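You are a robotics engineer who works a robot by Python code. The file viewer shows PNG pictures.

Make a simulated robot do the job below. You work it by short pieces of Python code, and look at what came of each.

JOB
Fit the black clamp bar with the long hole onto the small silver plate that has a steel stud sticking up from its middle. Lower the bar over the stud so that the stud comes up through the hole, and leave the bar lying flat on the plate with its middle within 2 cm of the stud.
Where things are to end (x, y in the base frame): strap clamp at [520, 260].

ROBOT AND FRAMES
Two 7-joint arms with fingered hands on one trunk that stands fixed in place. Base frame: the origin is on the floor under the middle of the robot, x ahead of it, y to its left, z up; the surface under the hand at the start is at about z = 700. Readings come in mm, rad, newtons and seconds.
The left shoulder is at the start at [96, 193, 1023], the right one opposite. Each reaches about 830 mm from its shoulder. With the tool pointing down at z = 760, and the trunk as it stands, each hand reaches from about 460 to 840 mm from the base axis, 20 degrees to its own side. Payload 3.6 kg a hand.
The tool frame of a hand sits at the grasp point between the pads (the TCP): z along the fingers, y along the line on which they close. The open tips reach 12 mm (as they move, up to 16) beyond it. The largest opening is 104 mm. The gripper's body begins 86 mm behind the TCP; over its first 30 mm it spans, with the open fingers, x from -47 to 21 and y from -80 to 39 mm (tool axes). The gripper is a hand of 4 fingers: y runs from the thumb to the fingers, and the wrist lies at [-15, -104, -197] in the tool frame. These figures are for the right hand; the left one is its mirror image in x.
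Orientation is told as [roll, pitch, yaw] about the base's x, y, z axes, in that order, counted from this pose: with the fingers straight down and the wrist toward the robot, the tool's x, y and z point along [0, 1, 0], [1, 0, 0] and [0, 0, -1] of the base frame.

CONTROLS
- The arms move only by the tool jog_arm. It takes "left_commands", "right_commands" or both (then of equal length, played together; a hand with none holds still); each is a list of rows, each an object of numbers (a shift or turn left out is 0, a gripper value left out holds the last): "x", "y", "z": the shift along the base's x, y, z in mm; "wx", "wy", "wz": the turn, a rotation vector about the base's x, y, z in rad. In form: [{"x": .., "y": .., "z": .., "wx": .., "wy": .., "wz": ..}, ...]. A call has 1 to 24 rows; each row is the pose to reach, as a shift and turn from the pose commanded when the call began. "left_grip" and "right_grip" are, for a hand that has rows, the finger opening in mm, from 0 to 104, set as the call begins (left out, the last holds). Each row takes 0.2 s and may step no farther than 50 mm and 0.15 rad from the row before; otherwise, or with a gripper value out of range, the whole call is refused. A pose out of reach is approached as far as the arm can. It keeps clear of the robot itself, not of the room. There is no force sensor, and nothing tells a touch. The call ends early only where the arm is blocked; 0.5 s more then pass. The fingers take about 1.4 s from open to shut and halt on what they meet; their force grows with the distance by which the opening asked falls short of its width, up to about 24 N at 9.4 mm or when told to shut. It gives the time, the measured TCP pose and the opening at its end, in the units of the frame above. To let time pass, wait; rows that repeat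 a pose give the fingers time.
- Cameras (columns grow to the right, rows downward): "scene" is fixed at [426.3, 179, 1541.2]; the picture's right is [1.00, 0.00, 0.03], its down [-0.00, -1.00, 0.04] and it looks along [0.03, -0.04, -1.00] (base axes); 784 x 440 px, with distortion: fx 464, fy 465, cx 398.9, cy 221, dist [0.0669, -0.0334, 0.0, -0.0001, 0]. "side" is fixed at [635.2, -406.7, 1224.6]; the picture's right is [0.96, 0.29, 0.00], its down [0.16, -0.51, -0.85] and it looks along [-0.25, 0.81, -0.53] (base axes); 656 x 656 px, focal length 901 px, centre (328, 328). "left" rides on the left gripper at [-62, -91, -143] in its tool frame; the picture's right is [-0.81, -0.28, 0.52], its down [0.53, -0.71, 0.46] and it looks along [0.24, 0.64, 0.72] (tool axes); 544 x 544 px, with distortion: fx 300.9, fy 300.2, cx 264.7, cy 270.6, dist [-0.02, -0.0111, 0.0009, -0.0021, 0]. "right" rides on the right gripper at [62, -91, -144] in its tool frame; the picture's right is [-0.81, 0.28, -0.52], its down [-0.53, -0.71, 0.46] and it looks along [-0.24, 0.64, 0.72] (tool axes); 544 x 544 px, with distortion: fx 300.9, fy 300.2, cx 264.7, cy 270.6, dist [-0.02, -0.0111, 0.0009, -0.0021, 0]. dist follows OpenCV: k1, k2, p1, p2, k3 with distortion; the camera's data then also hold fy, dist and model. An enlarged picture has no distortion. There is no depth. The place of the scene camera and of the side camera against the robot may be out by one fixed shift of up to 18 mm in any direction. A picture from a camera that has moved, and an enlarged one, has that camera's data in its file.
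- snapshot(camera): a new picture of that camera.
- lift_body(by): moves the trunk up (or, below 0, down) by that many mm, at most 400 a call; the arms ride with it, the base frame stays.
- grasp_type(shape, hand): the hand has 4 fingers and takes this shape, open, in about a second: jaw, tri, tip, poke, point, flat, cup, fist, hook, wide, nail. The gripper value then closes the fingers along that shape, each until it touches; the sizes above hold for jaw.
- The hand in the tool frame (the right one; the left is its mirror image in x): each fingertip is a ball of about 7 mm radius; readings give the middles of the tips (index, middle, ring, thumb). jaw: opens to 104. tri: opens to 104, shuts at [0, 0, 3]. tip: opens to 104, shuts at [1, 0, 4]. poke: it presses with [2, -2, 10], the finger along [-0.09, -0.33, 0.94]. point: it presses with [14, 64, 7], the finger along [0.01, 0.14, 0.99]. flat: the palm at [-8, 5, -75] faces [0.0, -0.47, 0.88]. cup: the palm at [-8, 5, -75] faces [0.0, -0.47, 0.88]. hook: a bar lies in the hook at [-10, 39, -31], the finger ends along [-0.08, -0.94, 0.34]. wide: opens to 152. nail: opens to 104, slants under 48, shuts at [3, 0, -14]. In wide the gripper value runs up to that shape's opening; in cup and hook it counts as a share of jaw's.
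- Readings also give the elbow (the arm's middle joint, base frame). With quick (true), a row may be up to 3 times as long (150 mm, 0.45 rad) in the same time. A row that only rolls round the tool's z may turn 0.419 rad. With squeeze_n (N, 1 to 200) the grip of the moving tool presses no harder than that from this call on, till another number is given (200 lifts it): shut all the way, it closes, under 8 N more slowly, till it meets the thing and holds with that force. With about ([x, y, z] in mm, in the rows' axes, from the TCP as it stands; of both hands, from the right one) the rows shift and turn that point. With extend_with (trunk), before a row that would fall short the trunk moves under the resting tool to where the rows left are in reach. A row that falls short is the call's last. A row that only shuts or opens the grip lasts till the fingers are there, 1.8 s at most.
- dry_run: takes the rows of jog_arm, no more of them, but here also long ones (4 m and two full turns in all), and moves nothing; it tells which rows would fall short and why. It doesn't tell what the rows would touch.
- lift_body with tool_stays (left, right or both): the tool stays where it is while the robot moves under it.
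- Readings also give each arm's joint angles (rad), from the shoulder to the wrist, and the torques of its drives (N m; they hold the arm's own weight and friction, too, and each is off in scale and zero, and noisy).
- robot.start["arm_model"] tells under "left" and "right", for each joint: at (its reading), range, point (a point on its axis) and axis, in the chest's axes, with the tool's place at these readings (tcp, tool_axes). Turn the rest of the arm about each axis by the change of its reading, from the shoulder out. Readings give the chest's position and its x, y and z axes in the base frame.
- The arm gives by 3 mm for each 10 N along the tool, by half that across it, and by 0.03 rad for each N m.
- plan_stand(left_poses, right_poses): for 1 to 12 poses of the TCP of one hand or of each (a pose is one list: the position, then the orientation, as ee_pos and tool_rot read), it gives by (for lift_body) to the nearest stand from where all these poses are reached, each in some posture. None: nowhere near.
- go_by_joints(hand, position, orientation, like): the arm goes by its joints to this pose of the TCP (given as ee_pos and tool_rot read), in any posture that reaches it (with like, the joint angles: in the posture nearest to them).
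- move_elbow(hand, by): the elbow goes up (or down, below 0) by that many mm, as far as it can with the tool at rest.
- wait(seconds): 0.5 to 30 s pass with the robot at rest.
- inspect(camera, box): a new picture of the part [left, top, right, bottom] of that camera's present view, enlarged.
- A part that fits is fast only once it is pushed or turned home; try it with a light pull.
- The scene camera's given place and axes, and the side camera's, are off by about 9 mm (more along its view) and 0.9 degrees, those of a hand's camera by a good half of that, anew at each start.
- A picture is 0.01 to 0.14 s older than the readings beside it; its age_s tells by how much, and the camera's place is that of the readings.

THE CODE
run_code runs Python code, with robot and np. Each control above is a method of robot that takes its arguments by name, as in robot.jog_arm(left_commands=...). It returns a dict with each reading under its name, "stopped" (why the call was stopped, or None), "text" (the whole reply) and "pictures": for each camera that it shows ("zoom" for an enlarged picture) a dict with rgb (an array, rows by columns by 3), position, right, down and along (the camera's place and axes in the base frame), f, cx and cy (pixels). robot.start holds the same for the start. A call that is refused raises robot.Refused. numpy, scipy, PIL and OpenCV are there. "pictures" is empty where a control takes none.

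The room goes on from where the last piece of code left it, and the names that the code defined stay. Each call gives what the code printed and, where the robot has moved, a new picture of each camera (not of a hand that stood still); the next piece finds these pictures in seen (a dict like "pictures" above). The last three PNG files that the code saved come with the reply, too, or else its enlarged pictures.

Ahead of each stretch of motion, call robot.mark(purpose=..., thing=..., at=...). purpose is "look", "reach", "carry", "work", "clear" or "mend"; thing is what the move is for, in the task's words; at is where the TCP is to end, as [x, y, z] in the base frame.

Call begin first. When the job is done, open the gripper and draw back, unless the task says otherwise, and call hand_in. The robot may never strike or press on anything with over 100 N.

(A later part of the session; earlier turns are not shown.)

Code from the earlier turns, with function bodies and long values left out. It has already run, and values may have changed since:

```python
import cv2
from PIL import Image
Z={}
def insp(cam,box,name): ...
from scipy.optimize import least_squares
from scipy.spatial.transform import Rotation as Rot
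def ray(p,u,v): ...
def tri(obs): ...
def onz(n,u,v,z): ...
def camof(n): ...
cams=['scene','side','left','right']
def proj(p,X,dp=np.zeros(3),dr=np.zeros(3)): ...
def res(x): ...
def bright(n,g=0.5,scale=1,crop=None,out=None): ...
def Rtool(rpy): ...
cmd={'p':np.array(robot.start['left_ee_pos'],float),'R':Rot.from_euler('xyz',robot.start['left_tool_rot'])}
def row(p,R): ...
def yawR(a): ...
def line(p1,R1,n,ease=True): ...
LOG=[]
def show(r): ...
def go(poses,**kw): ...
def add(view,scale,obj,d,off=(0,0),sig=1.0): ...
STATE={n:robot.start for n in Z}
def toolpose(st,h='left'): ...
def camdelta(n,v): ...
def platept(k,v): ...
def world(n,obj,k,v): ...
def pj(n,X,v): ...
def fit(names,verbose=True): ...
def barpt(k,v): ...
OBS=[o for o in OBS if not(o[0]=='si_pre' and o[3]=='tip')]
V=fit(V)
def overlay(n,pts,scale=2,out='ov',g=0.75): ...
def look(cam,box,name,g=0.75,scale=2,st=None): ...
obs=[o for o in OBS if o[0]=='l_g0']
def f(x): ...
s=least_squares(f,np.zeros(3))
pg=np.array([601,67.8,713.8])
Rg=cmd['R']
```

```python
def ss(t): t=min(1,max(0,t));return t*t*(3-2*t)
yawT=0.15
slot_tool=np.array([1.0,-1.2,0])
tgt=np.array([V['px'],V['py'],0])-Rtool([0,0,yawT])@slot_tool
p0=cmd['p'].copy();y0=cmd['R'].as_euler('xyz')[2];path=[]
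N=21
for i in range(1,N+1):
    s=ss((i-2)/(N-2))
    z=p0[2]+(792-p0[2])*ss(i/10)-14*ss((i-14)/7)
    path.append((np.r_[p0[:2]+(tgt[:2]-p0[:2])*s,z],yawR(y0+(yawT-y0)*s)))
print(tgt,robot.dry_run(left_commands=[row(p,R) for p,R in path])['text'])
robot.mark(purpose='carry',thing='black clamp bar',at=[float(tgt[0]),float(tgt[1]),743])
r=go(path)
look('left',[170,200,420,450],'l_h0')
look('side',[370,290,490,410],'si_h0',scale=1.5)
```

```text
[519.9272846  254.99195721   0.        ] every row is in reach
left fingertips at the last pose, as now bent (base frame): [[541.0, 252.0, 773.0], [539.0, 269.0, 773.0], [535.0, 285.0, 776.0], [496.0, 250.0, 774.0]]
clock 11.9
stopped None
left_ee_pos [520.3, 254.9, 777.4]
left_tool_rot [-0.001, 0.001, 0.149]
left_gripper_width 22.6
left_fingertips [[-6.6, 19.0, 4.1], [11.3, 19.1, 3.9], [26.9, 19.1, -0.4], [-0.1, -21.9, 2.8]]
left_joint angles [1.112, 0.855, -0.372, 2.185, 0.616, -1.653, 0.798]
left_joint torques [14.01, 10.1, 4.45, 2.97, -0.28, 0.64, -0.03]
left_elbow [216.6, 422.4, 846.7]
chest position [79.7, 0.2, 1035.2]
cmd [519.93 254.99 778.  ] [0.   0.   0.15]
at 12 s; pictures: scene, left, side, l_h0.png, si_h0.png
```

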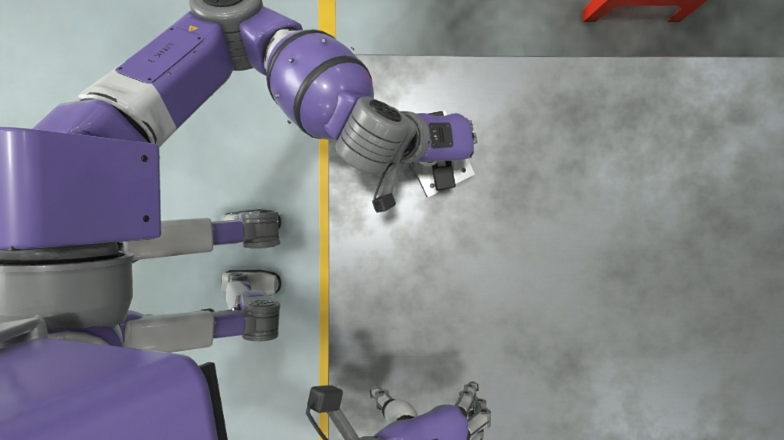

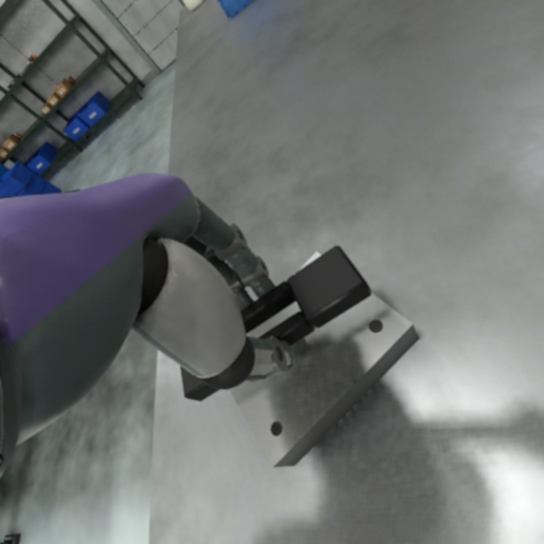

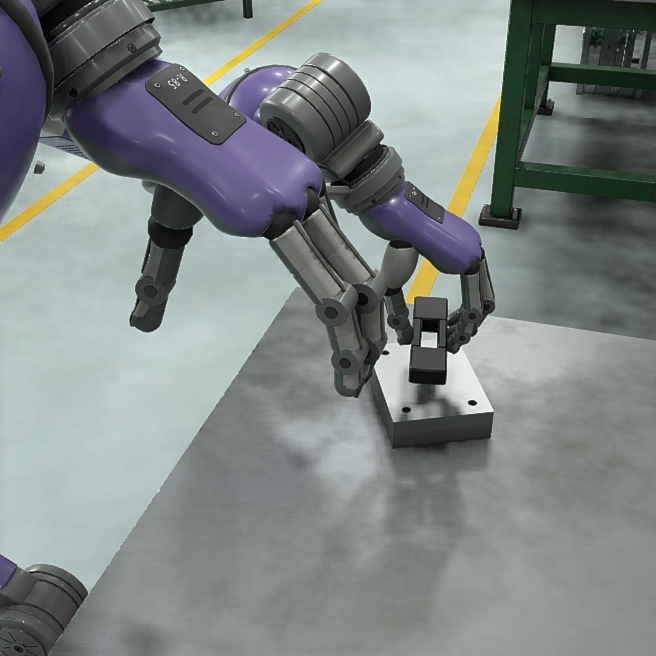

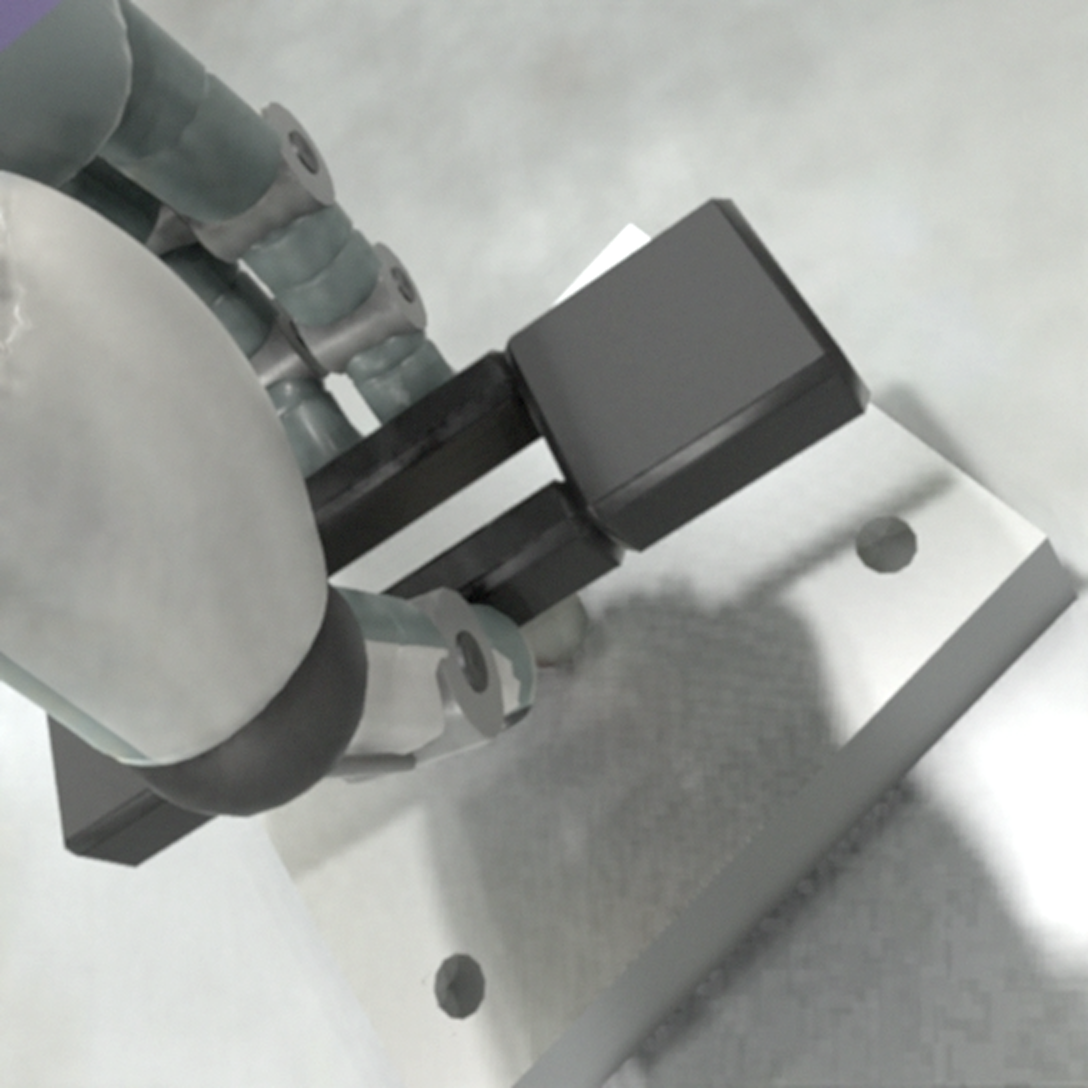

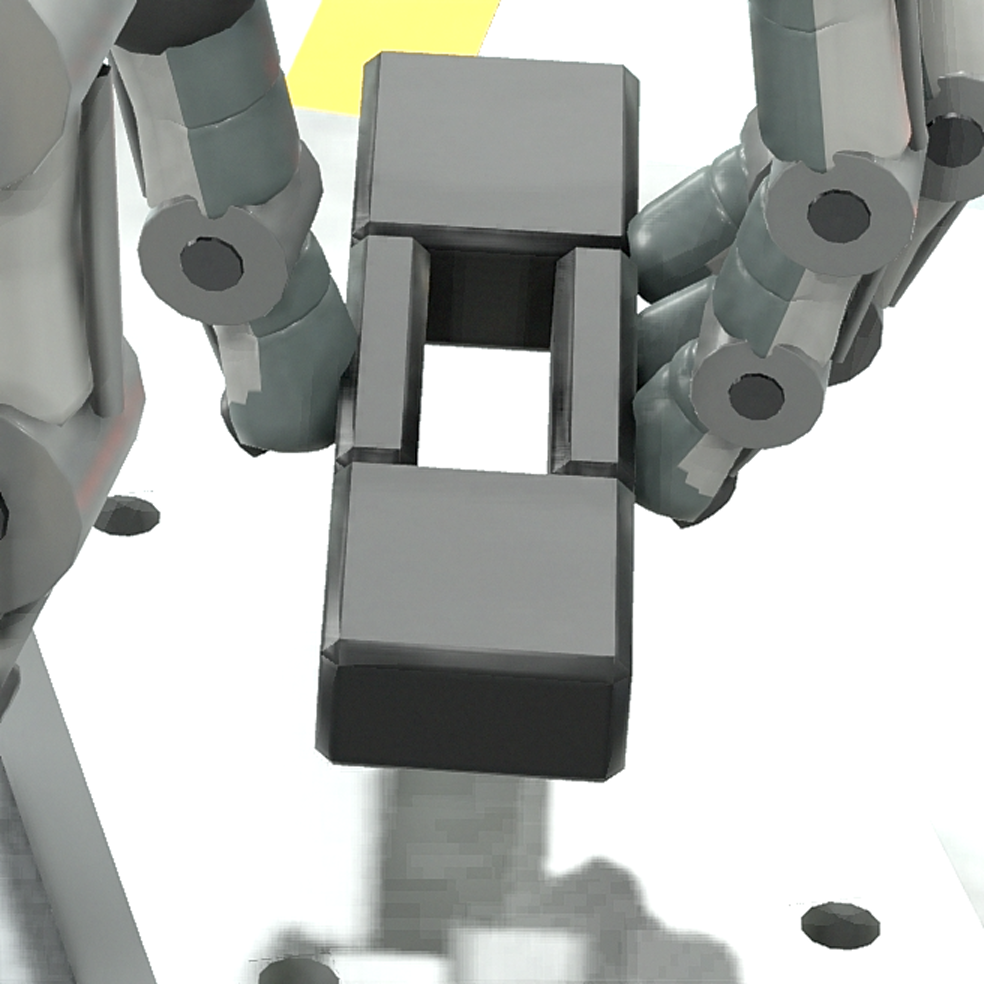

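```python
look('scene',[405,140,485,205],'sc_h0',scale=1.5,g=0.9)
add('si_h0',1.5,'bar1',{'+a+b':(381,52),'+a-b':(623,65),'+i+b':(370,221),'+i-b':(620,234),'+j+b':(367,236),'+j+k':(413,237),'+j-k':(575,248),'+j-b':(620,250),'-j+b':(355,446),'-j+k':(400,448),'-j-k':(571,459),'-j-b':(617,462),'-i+b':(352,464),'-i-b':(617,479),'-a+b':(340,639),'-a-b':(615,656)},sig=1.0)
add('l_h0',2,'bar1',{'-a-b':(712,198),'-a+b':(824,353),'-i-b':(508,343),'-i+b':(593,506),'-j-b':(491,351),'-j+k':(552,482)},sig=1.0)
add('l_h0',2,'plate',{'H3':(886.5,544.5),'H2':(459.5,986),'C3':(1046,538),'C4':(632,222),'C3b':(1078,593)},sig=1.0)
_world=world
def barR(v,o): return Rot.from_euler('xyz',[v[o+'roll'],v[o+'pitch'],v[o+'yaw']])
def barP(v,o): return np.array([v[o+'x'],v[o+'y'],v[o+'z']])
def world(n,obj,k,v):
    if obj.startswith('bar') and obj!='bar0': return barR(v,obj).apply(barpt(k,v))+barP(v,obj)
    return _world(n,obj,k,v)
V.update(bar1x=519,bar1y=256,bar1z=765,bar1roll=0,bar1pitch=0,bar1yaw=1.745)
HV=['l_pre','l_g0','l_h0']
for n in HV:
    for q in range(6): V[f'{n}_{q}']=0
_cd=camdelta
def camdelta(n,v):
    dp,dr=_cd(n,v)
    if f'{n}_0' in v:
        e=np.array([v[f'{n}_{q}'] for q in range(6)])
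        dp=dp+e[:3]+np.cross(e[3:],Z[n]['position']-np.array(STATE[n]['left_ee_pos']));dr=dr+e[3:]
    return dp,dr
def fit(names,verbose=True):
    ks=list(names)
    def res(x):
        v=dict(zip(ks,x));r=[];cd={n:camdelta(n,v) for n in set(o[0] for o in OBS)}
        for n,u,w,obj,k,sg in OBS: r+=list((proj(Z[n],world(n,obj,k,v),*cd[n])-[u,w])/sg)
        for i,c in enumerate(cams):
            s=1 if i<2 else .55
            r+=[v[f'{c}{q}']/(5.5*s) for q in range(3)]+[v[f'{c}{q}']/(0.009*s) for q in range(3,6)]
        r+=[v[f'sh{q}']/8 for q in range(3)]
        for n in HV: r+=[v[f'{n}_{q}']/(0.7 if q<3 else 0.002) for q in range(6)]
        return np.array(r)
    s=least_squares(res,np.array([names[k] for k in ks],float),x_scale='jac',loss='soft_l1',f_scale=2,max_nfev=25)
    sd=np.sqrt(np.diag(np.linalg.inv(s.jac.T@s.jac)));v=dict(zip(ks,s.x))
    if verbose:
        print('cost',s.cost,len(s.fun))
        print(', '.join(f'{k}={v[k]:.3f}±{e:.3f}' for k,e in zip(ks,sd)))
        for (n,u,w,obj,k,sg),e in zip(OBS,s.fun[:2*len(OBS)].reshape(-1,2)):
            if np.abs(e).max()>1.5: print(n,obj,k,(e*sg).round(1))
    return v
V=fit(V)
def rel(v,o):
    S=platept('S',v);return barR(v,o).inv().apply(S-barP(v,o))
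print('stud top in bar frame',rel(V,'bar1'))
```

```text
cost 46.03285334679698 277
a=57.408±0.215, b=13.962±0.056, i=24.594±0.109, j=21.409±0.091, k=8.967±0.072, T=15.850±0.411, zt=701.653±1.479, bx=600.322±0.603, by=67.140±0.653, byaw=0.006±0.003, px=517.889±0.690, py=255.835±0.531, pyaw=0.463±0.003, PW=45.002±0.151, PL=60.061±0.177, PH=29.621±0.315, hx=30.020±0.117, hy=45.043±0.149, SH=24.544±0.262, scene0=3.261±4.447, scene1=0.174±4.327, scene2=-3.157±3.819, scene3=-0.005±0.005, scene4=-0.001±0.005, scene5=0.011±0.003, side0=-1.515±4.108, side1=-3.017±4.174, side2=0.690±3.809, side3=-0.010±0.002, side4=0.003±0.002, side5=0.008±0.003, left0=3.637±0.782, left1=-0.879±0.729, left2=2.706±1.206, left3=0.001±0.002, left4=0.002±0.002, left5=0.000±0.002, right0=3.532±1.991, right1=-2.972±1.590, right2=-0.752±1.996, right3=0.004±0.004, right4=0.004±0.005, right5=-0.006±0.003, sh0=3.522±4.015, sh1=-6.208±4.166, sh2=-5.221±3.912, a2=62.362±0.236, bar1x=518.033±0.686, bar1y=253.935±0.570, bar1z=765.768±1.503, bar1roll=-0.001±0.004, bar1pitch=0.006±0.002, bar1yaw=1.760±0.003, l_pre_0=0.296±0.498, l_pre_1=0.285±0.531, l_pre_2=-0.264±0.581, l_pre_3=0.000±0.002, l_pre_4=0.000±0.002, l_pre_5=0.001±0.002, l_g0_0=0.174±0.507, l_g0_1=-0.089±0.538, l_g0_2=-0.395±0.608, l_g0_3=0.000±0.002, l_g0_4=-0.000±0.002, l_g0_5=-0.000±0.002, l_h0_0=-0.079±0.487, l_h0_1=-0.670±0.581, l_h0_2=0.115±0.531, l_h0_3=0.000±0.002, l_h0_4=0.001±0.002, l_h0_5=-0.000±0.002
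r_bar bar0 -j+b [-2.3 -1. ]
l_bar bar0 +a+b [-0.8 -3.9]
l_pre bar0 -a+b [ 0.5 -3.2]
l_pre bar0 -i+b [-3.5 -4.2]
l_plate plate C2 [-1.5 -0.4]
l_h0 bar1 -i-b [ 0.2 -1.7]
l_h0 bar1 -i+b [-1.2 -1.6]
l_h0 plate C3b [0.1 2.2]
stud top in bar frame [ 1.95124691 -0.2097082  -9.93798192]
at 12 s; pictures: sc_h0.png
```

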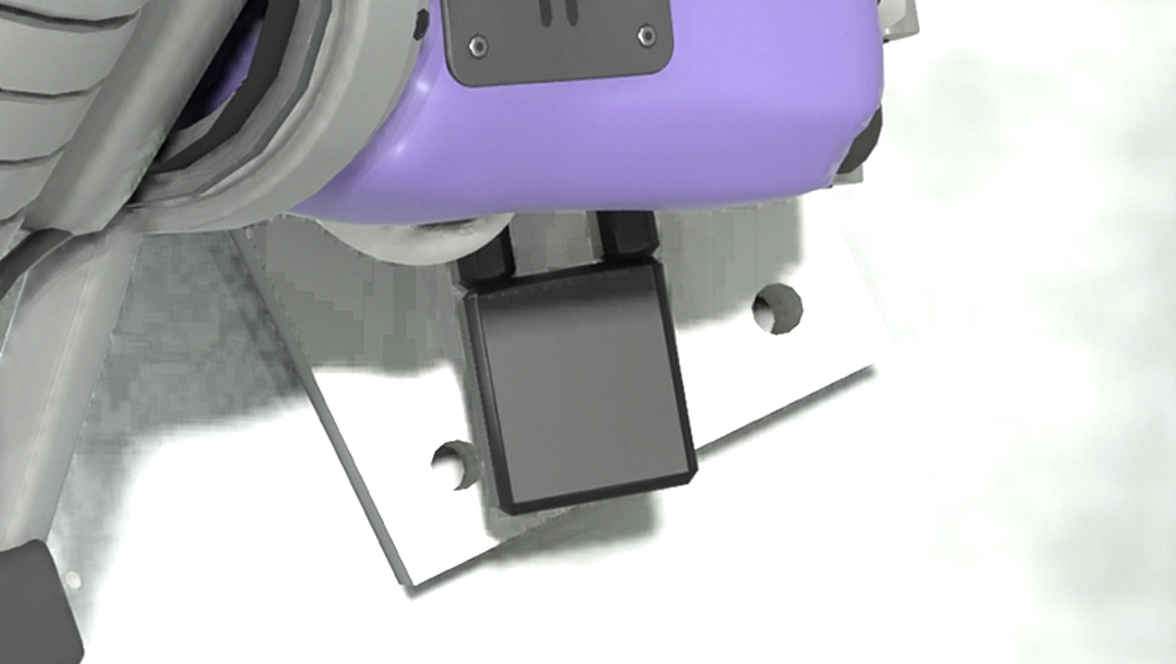

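```python
robot.mark(purpose='carry',thing='black clamp bar',at=[520,255,743])
r=go(line(cmd['p']+[0.2,0.05,-8],cmd['R'],3))
look('left',[170,200,420,450],'l_h1')
look('side',[370,290,490,410],'si_h1',scale=1.5,g=0.9)
```

```text
clock 12.8
stopped None
left_ee_pos [522.0, 255.3, 768.0]
left_tool_rot [0.001, 0.001, 0.149]
left_gripper_width 22.6
left_fingertips [[-6.6, 19.0, 4.1], [11.3, 19.1, 3.9], [26.9, 19.1, -0.4], [-0.1, -21.9, 2.8]]
left_joint angles [1.094, 0.853, -0.375, 2.176, 0.6, -1.632, 0.794]
left_joint torques [14.4, 9.67, 4.63, 2.62, -0.19, 0.65, -0.03]
left_elbow [216.3, 418.2, 844.1]
chest position [79.7, 0.2, 1035.2]
cmd [520.13 255.04 770.  ] [0.   0.   0.15]
at 13 s; pictures: scene, left, side, l_h1.png, si_h1.png
```

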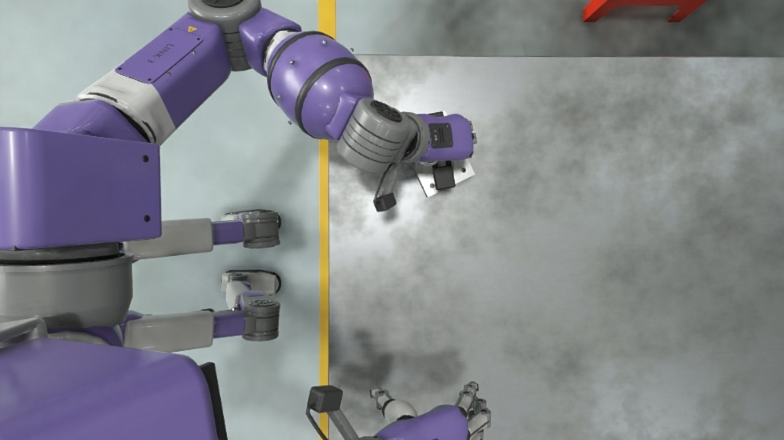

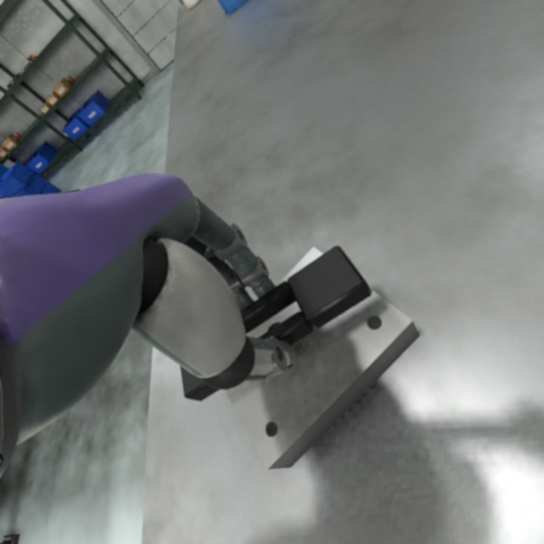

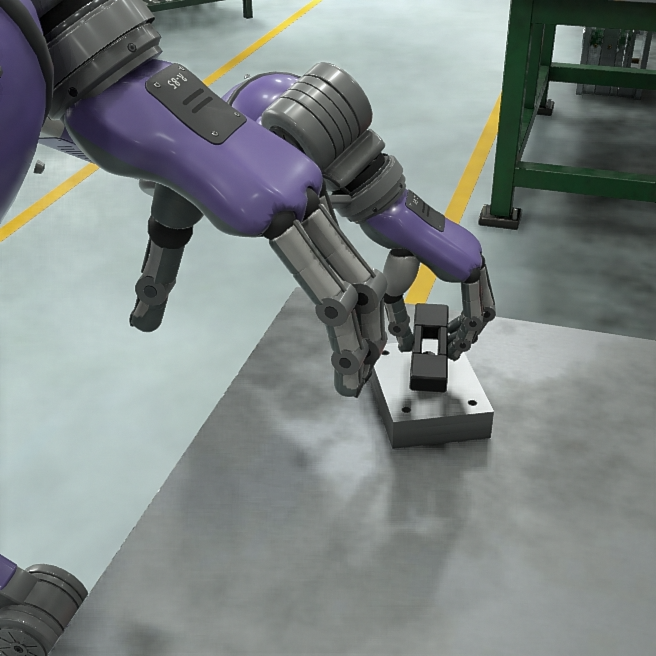

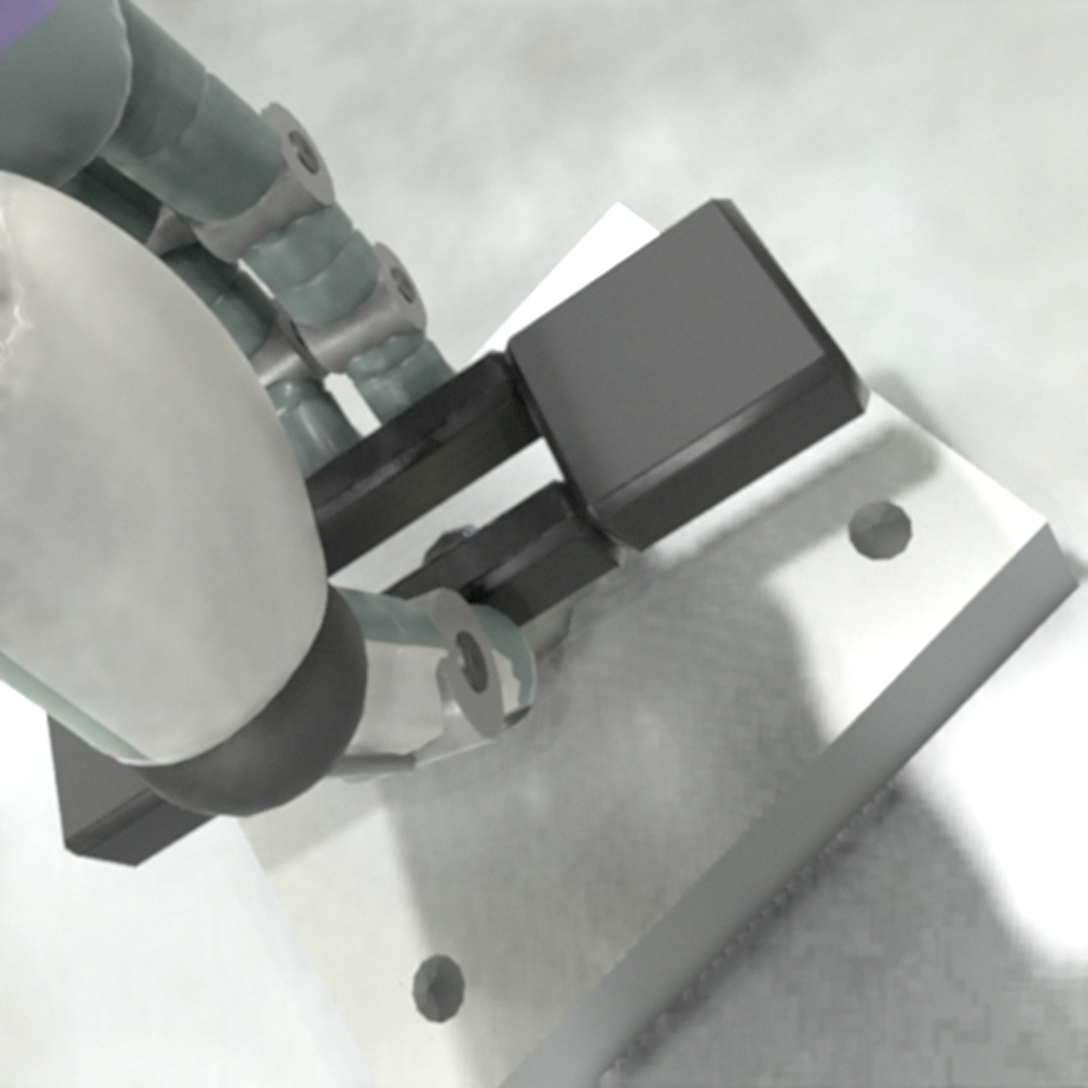

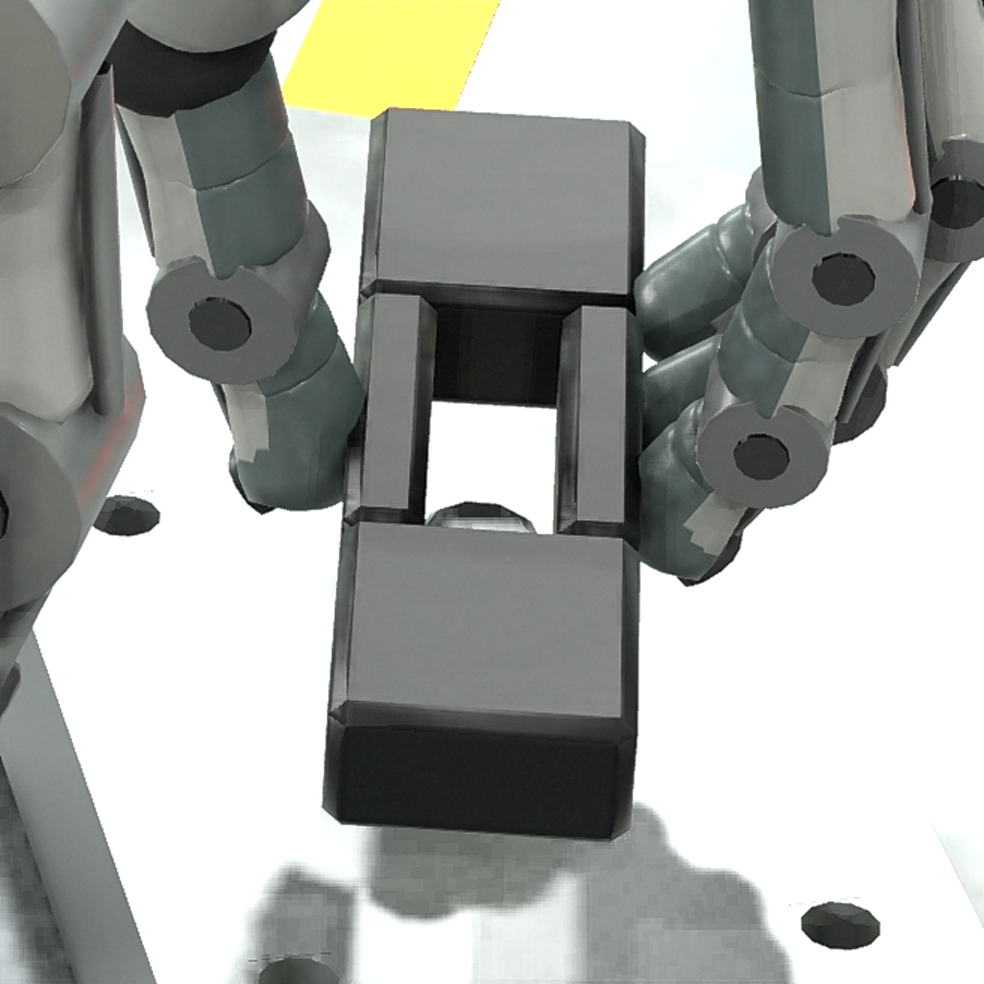

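```python
add('si_h1',1.5,'bar2',{'+a+b':(388,108),'+a-b':(629,121),'+i+b':(377,279),'+i-b':(626,292),'+j+b':(374,294),'+j+k':(420,295),'+j-k':(581,306),'+j-b':(626,308),'-j+b':(362,506),'-j+k':(407,508),'-j-k':(578,519),'-j-b':(623,522),'-i+b':(359,523),'-i-b':(623,539),'-a+b':(347,700),'-a-b':(620,717)},sig=1.0)
add('l_h1',2,'bar2',{'-a-b':(712,198),'-a+b':(824,353),'-i-b':(508,343),'-i+b':(593,506),'-j-b':(491,351),'-j+k':(552,482)},sig=1.0)
add('l_h1',2,'plate',{'H3':(880.5,530),'H2':(438.5,988.5),'C3':(1046,520),'C4':(618,201),'C3b':(1078,581)},sig=1.0)
HV.append('l_h1')
for q in range(6): V[f'l_h1_{q}']=0
for k in ['x','y','z','roll','pitch','yaw']: V['bar2'+k]=V['bar1'+k]
V['bar2z']-=9
V=fit(V,False)
print('stud top in bar frame',rel(V,'bar1'),rel(V,'bar2'),[round(V['bar2'+k],4) for k in ['x','y','z','roll','pitch','yaw']])
print('moved',barP(V,'bar2')-barP(V,'bar1'),[round(V[f'l_h1_{q}'],3) for q in range(6)])
```

```text
stud top in bar frame [ 1.92251249 -0.21796111 -9.96883377] [ 1.30582543  0.91685071 -2.00798097] [np.float64(519.3884), np.float64(254.8613), np.float64(757.1351), np.float64(-0.0013), np.float64(0.0047), np.float64(1.7582)]
moved [ 1.01186011  0.76776712 -7.96481837] [np.float64(-1.241), np.float64(0.473), np.float64(0.049), np.float64(0.0), np.float64(0.002), np.float64(-0.0)]
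at 13 s; pictures: none, as the robot has not moved
```

```python
robot.mark(purpose='carry',thing='black clamp bar',at=[519,255,743])
p=cmd['p'].copy();Rc=cmd['R']
r=go([(p+[-0.8,-0.15,-0.3],Rc),(p+[-1.0,-0.2,-1.5],Rc),(p+[-1.0,-0.2,-3.5],Rc),(p+[-1.0,-0.2,-6],Rc)])
look('left',[170,200,420,450],'l_h2')
look('side',[370,290,490,410],'si_h2',scale=1.5,g=0.9)
```

```text
clock 13.9
stopped None
left_ee_pos [519.1, 254.5, 767.3]
left_tool_rot [-0.001, -0.002, 0.148]
left_gripper_width 22.7
left_fingertips [[-6.6, 19.0, 4.1], [11.3, 19.1, 3.9], [26.9, 19.1, -0.4], [-0.1, -21.9, 2.8]]
left_joint angles [1.082, 0.855, -0.375, 2.183, 0.592, -1.621, 0.799]
left_joint torques [10.91, 9.05, 2.59, 1.14, 0.07, -0.07, -0.07]
left_elbow [209.5, 420.7, 840.0]
chest position [79.9, 0.8, 1036.0]
cmd [519.13 254.84 764.  ] [0.   0.   0.15]
at 14 s; pictures: scene, side, l_h2.png, si_h2.png
```

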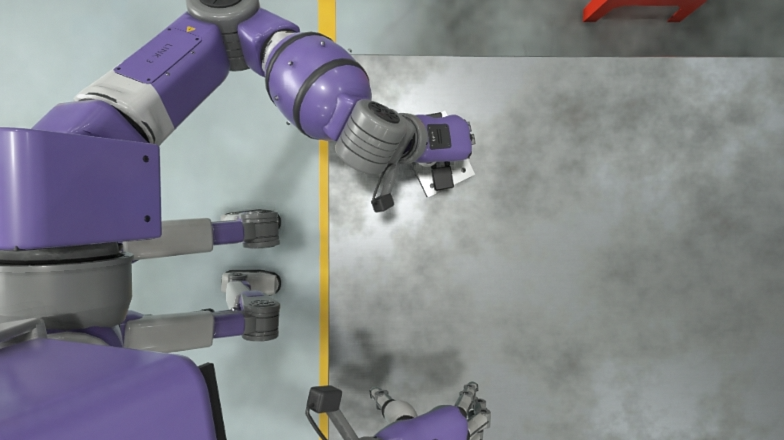

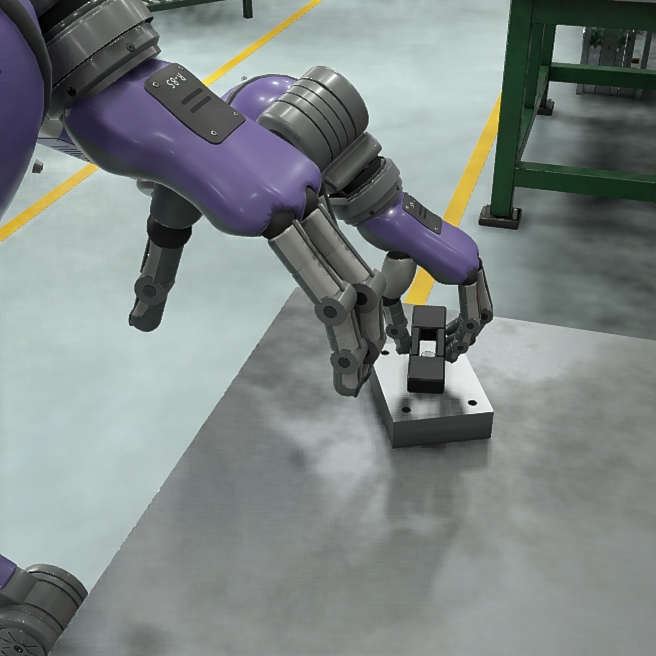

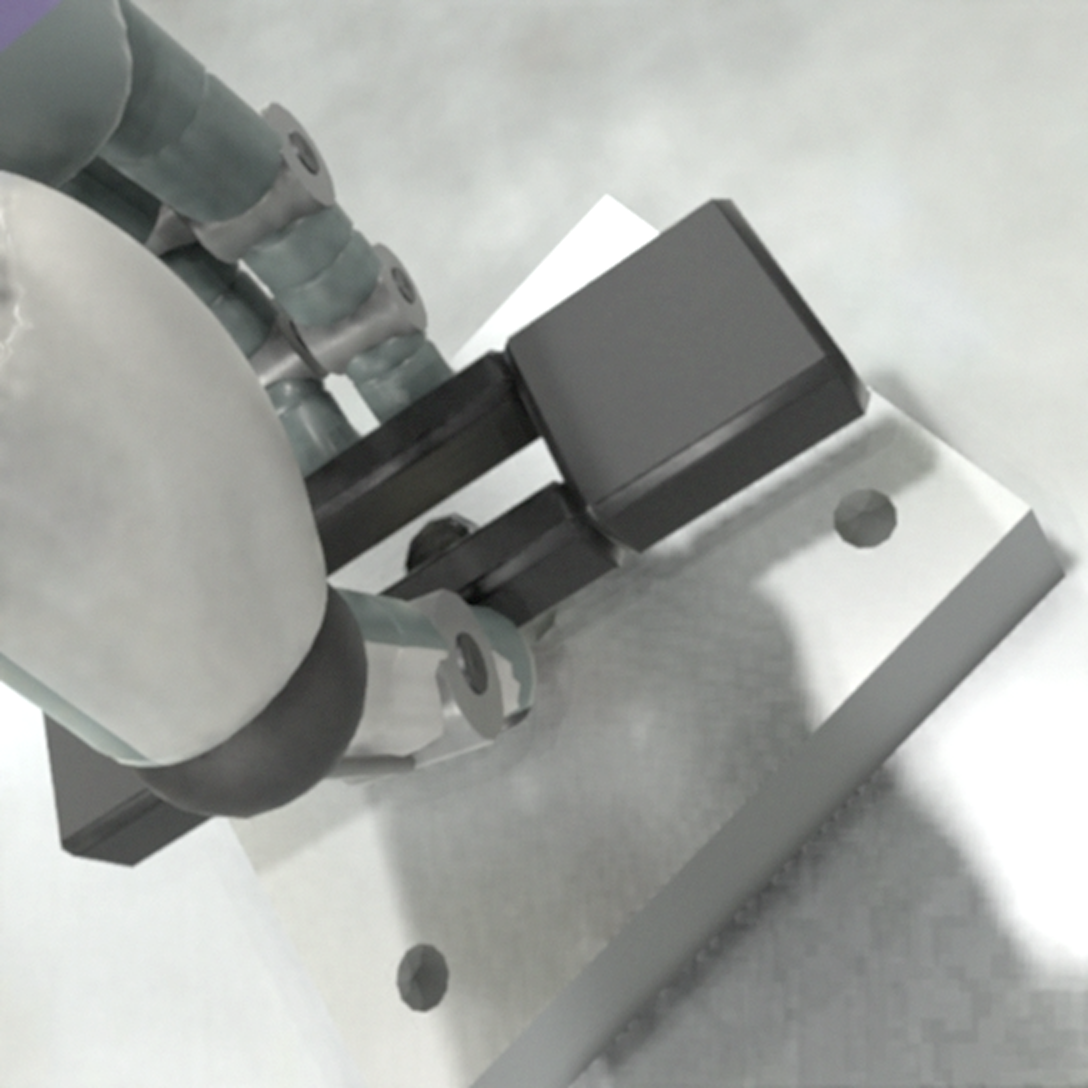

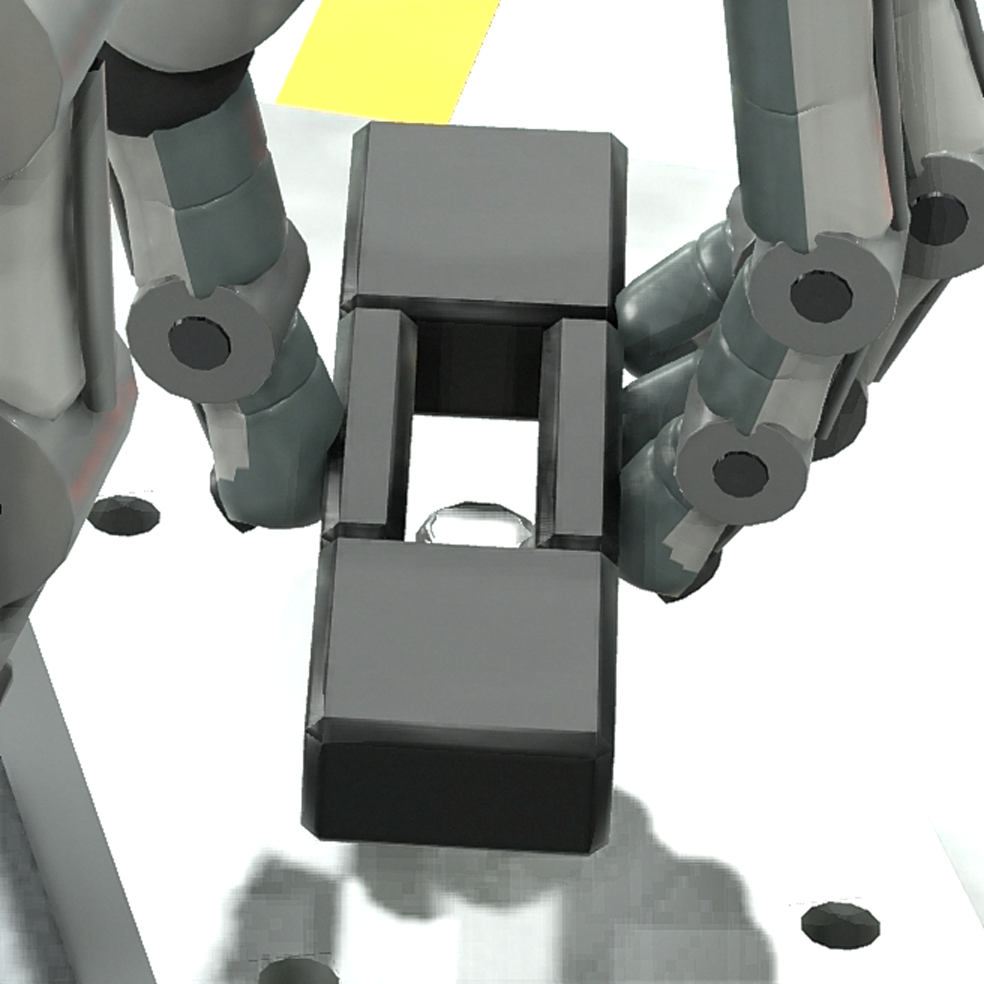

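```python
robot.mark(purpose='carry',thing='black clamp bar',at=[520,255,743])
p=cmd['p'].copy()
u=np.array([0.982,0.187,0])
r=go([(p+u*d+[0,0,dz],Rc) for d,dz in [(0.3,0.4),(0.6,0.6),(0.9,0.6),(1.2,0.6),(1.4,0.6)]])
look('left',[170,200,420,450],'l_h3')
look('side',[370,290,490,410],'si_h3',scale=1.5,g=0.9)
```

```text
clock 15.1
stopped None
left_ee_pos [520.5, 255.7, 767.4]
left_tool_rot [-0.002, 0.001, 0.149]
left_gripper_width 22.7
left_fingertips [[-6.6, 19.0, 4.1], [11.3, 19.1, 3.9], [26.9, 19.1, -0.4], [-0.1, -21.9, 2.8]]
left_joint angles [1.086, 0.855, -0.375, 2.176, 0.595, -1.621, 0.796]
left_joint torques [11.56, 9.84, 2.98, 0.85, -0.19, 0.03, -0.07]
left_elbow [209.9, 423.3, 842.2]
chest position [79.8, 0.7, 1035.9]
cmd [520.5 255.1 764.6] [0.   0.   0.15]
at 15 s; pictures: scene, side, l_h3.png, si_h3.png
```

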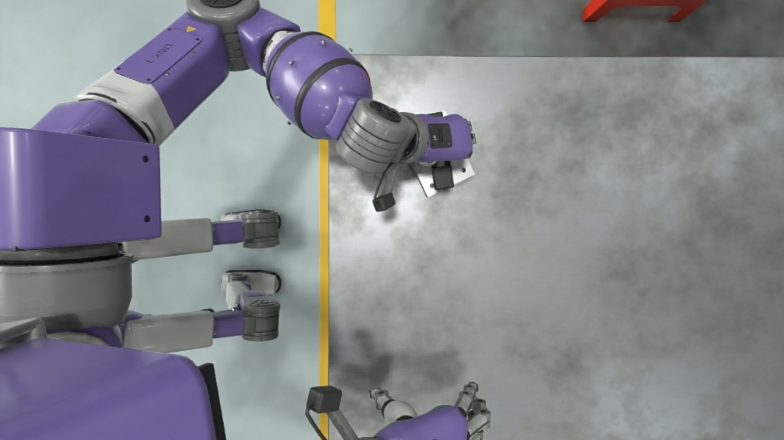

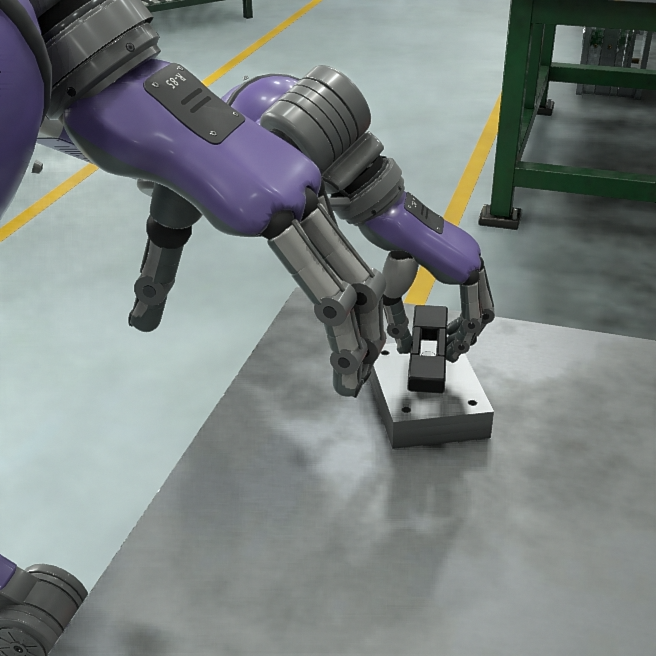

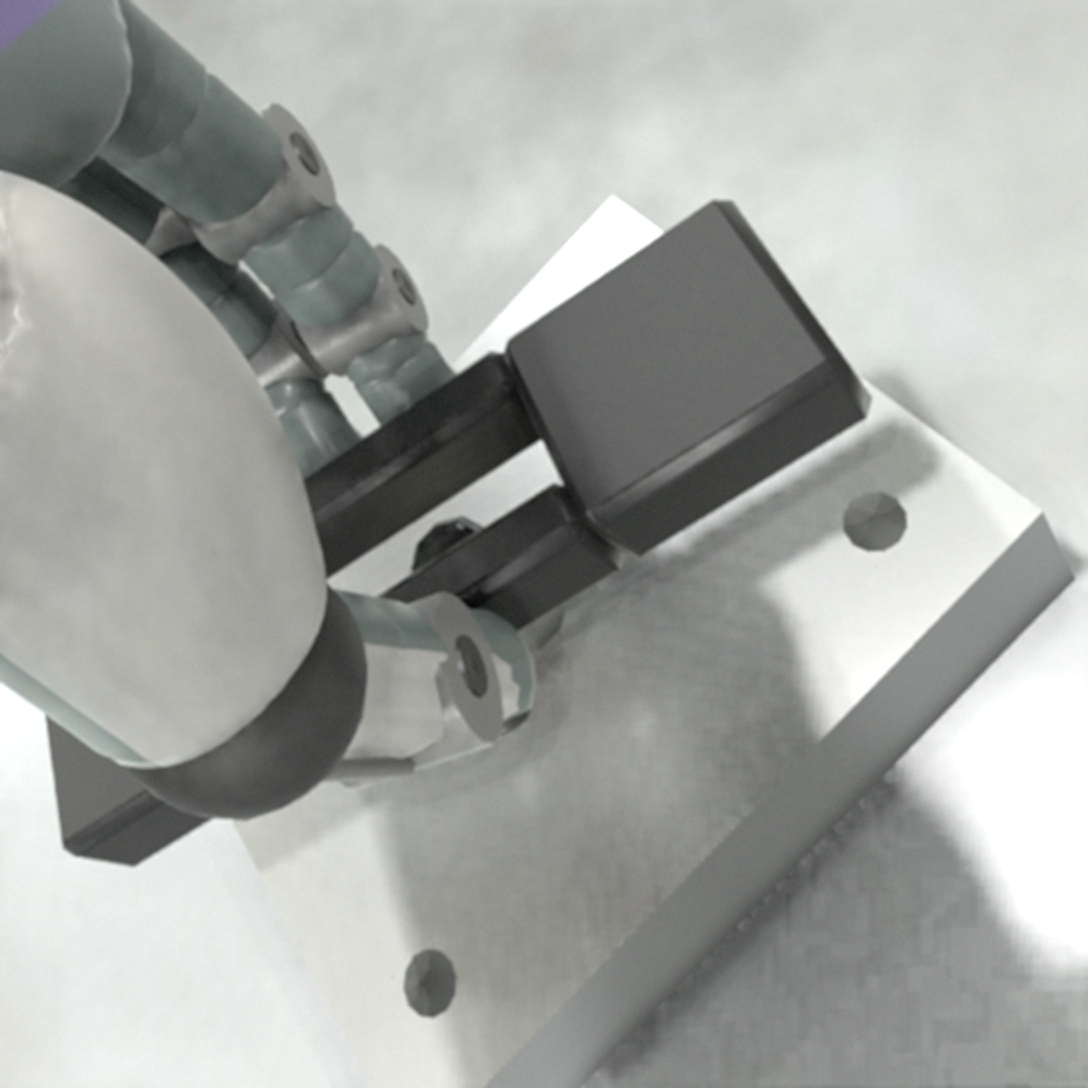

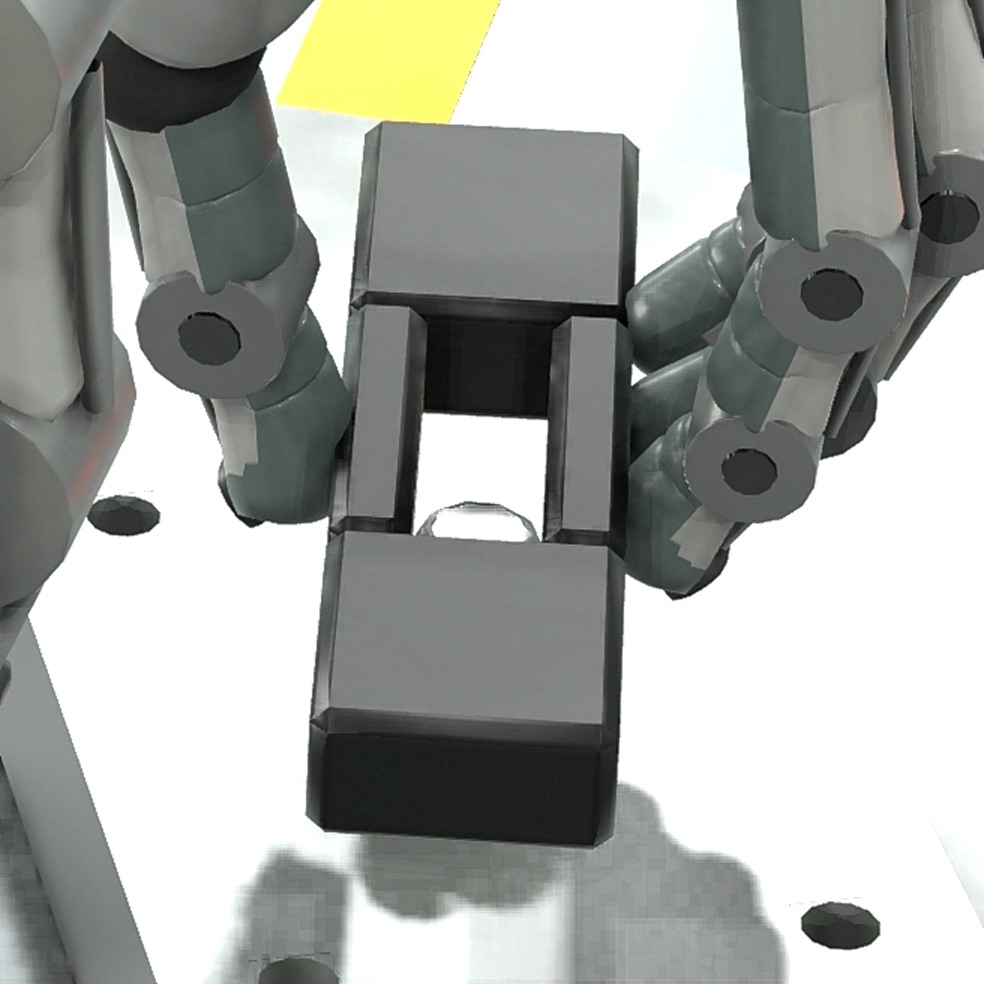

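```python
look('side',[400,320,456,376],'si_z3',scale=1.5,g=1.0)
Image.fromarray(cv2.resize(Z['si_z3']['rgb'],None,fx=1.5,fy=1.5,interpolation=cv2.INTER_CUBIC)).save('si_z3.png')
def cross(line,lo,hi):
    # subpixel place of strongest gradient
    g=np.abs(np.diff(line[lo:hi]));i=int(g.argmax());a=max(0,i-3);b=min(len(g),i+4)
    return lo+0.5+(np.arange(a,b)*g[a:b]).sum()/g[a:b].sum()
def gray(n): return Z[n]['rgb'].astype(float).mean(2)
def toorig(n,u,v): p=Z[n];return (u+.5-p['cx'])/p['f'],(v+.5-p['cy'])/p['f']
G=gray('si_stud');L=[];Rr=[]
for v in range(220,420,10):
    L.append(toorig('si_stud',cross(G[v],215,255),v));Rr.append(toorig('si_stud',cross(G[v],395,435),v))
L=np.array(L);Rr=np.array(Rr);sl=np.polyfit(L[:,1],L[:,0],1);sr=np.polyfit(Rr[:,1],Rr[:,0],1)
St=platept('S',V);uv=pj('si_stud',St,V);ut,vt=toorig('si_stud',*uv);dep=(St-Z['si_stud']['position']-camdelta('si_stud',V)[0])@Z['si_stud']['along']
print('stud edges at top (mm)',np.polyval(sl,vt)*dep,np.polyval(sr,vt)*dep,'model centre',ut*dep,'dia',(np.polyval(sr,vt)-np.polyval(sl,vt))*dep,dep)
def slot(n,v0,v1,l,rr):
    G=gray(n);A=[];Bq=[]
    for v in range(v0,v1,3):
        A.append(toorig(n,cross(G[v],*l),v));Bq.append(toorig(n,cross(G[v],*rr),v))
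    A=np.array(A);Bq=np.array(Bq);a=np.polyfit(A[:,1],A[:,0],1);b=np.polyfit(Bq[:,1],Bq[:,0],1)
    xl,xr=np.polyval(a,vt)*dep,np.polyval(b,vt)*dep
    print(n,'slot at stud',round(xl,3),round(xr,3),'centre',round((xl+xr)/2,3),'w',round(xr-xl,3),'slopes',a[0].round(4),b[0].round(4))
slot('si_h1',275,330,(275,295),(362,380));slot('si_h2',285,332,(262,285),(350,368));slot('si_h3',285,332,(268,290),(355,373));slot('si_z3',250,360,(220,265),(405,440))
```

```text
stud edges at top (mm) 84.49452510394725 98.61320642145994 model centre 91.59567755108787 dia 14.118681317512676 821.5059774096342
si_h1 slot at stud 85.467 99.808 centre 92.638 w 14.342 slopes -0.056 -0.0241
si_h2 slot at stud 83.369 97.703 centre 90.536 w 14.334 slopes -0.0656 -0.0361
si_h3 slot at stud 84.21 98.583 centre 91.396 w 14.373 slopes -0.0796 -0.0476
si_z3 slot at stud 84.266 98.548 centre 91.407 w 14.282 slopes -0.0776 -0.0482
at 15 s; pictures: si_z3.png
```

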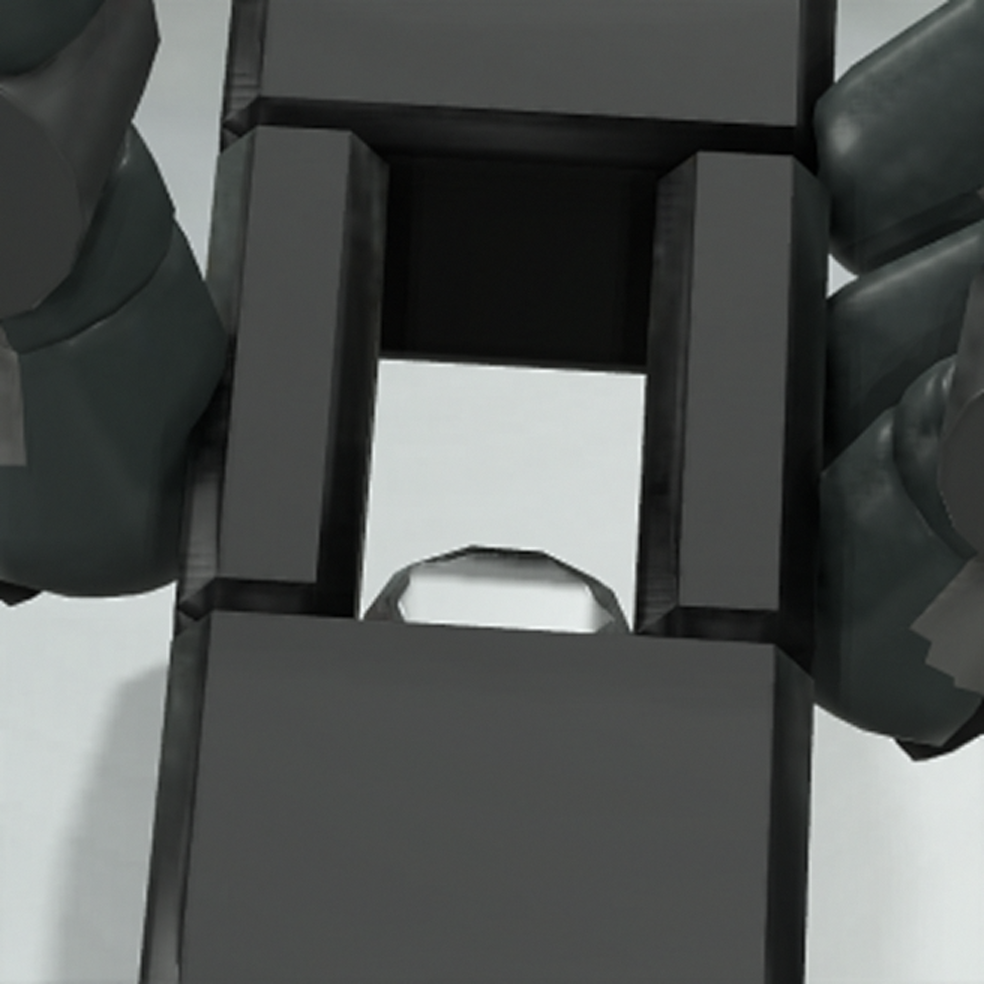

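```python
p=cmd['p'].copy()
r=go([(p+u*d+[0,0,dz],Rc) for d,dz in [(0.12,-0.1),(0.24,-0.2),(0.36,-0.4)]])
look('side',[370,290,490,410],'si_h4',scale=1.5,g=0.9)
look('side',[400,320,456,376],'si_z4',scale=1.5,g=1.0)
slot('si_z4',265,360,(220,270),(405,445))
```

```text
clock 15.9
stopped None
left_ee_pos [520.4, 255.2, 767.3]
left_tool_rot [-0.002, 0.001, 0.147]
left_gripper_width 23.2
left_fingertips [[-5.6, 18.5, 4.4], [11.3, 19.1, 3.9], [26.9, 19.1, -0.4], [-0.1, -21.9, 2.8]]
left_joint angles [1.086, 0.855, -0.375, 2.178, 0.593, -1.623, 0.796]
left_joint torques [9.91, 10.7, 3.14, 1.46, -0.07, -0.07, -0.05]
left_elbow [212.2, 421.6, 842.9]
chest position [80.0, 0.7, 1035.9]
cmd [520.86 255.17 764.2 ] [0.   0.   0.15]
si_z4 slot at stud 84.387 98.649 centre 91.518 w 14.262 slopes -0.0462 -0.0129
at 16 s; pictures: scene, side, si_h4.png, si_z4.png
```

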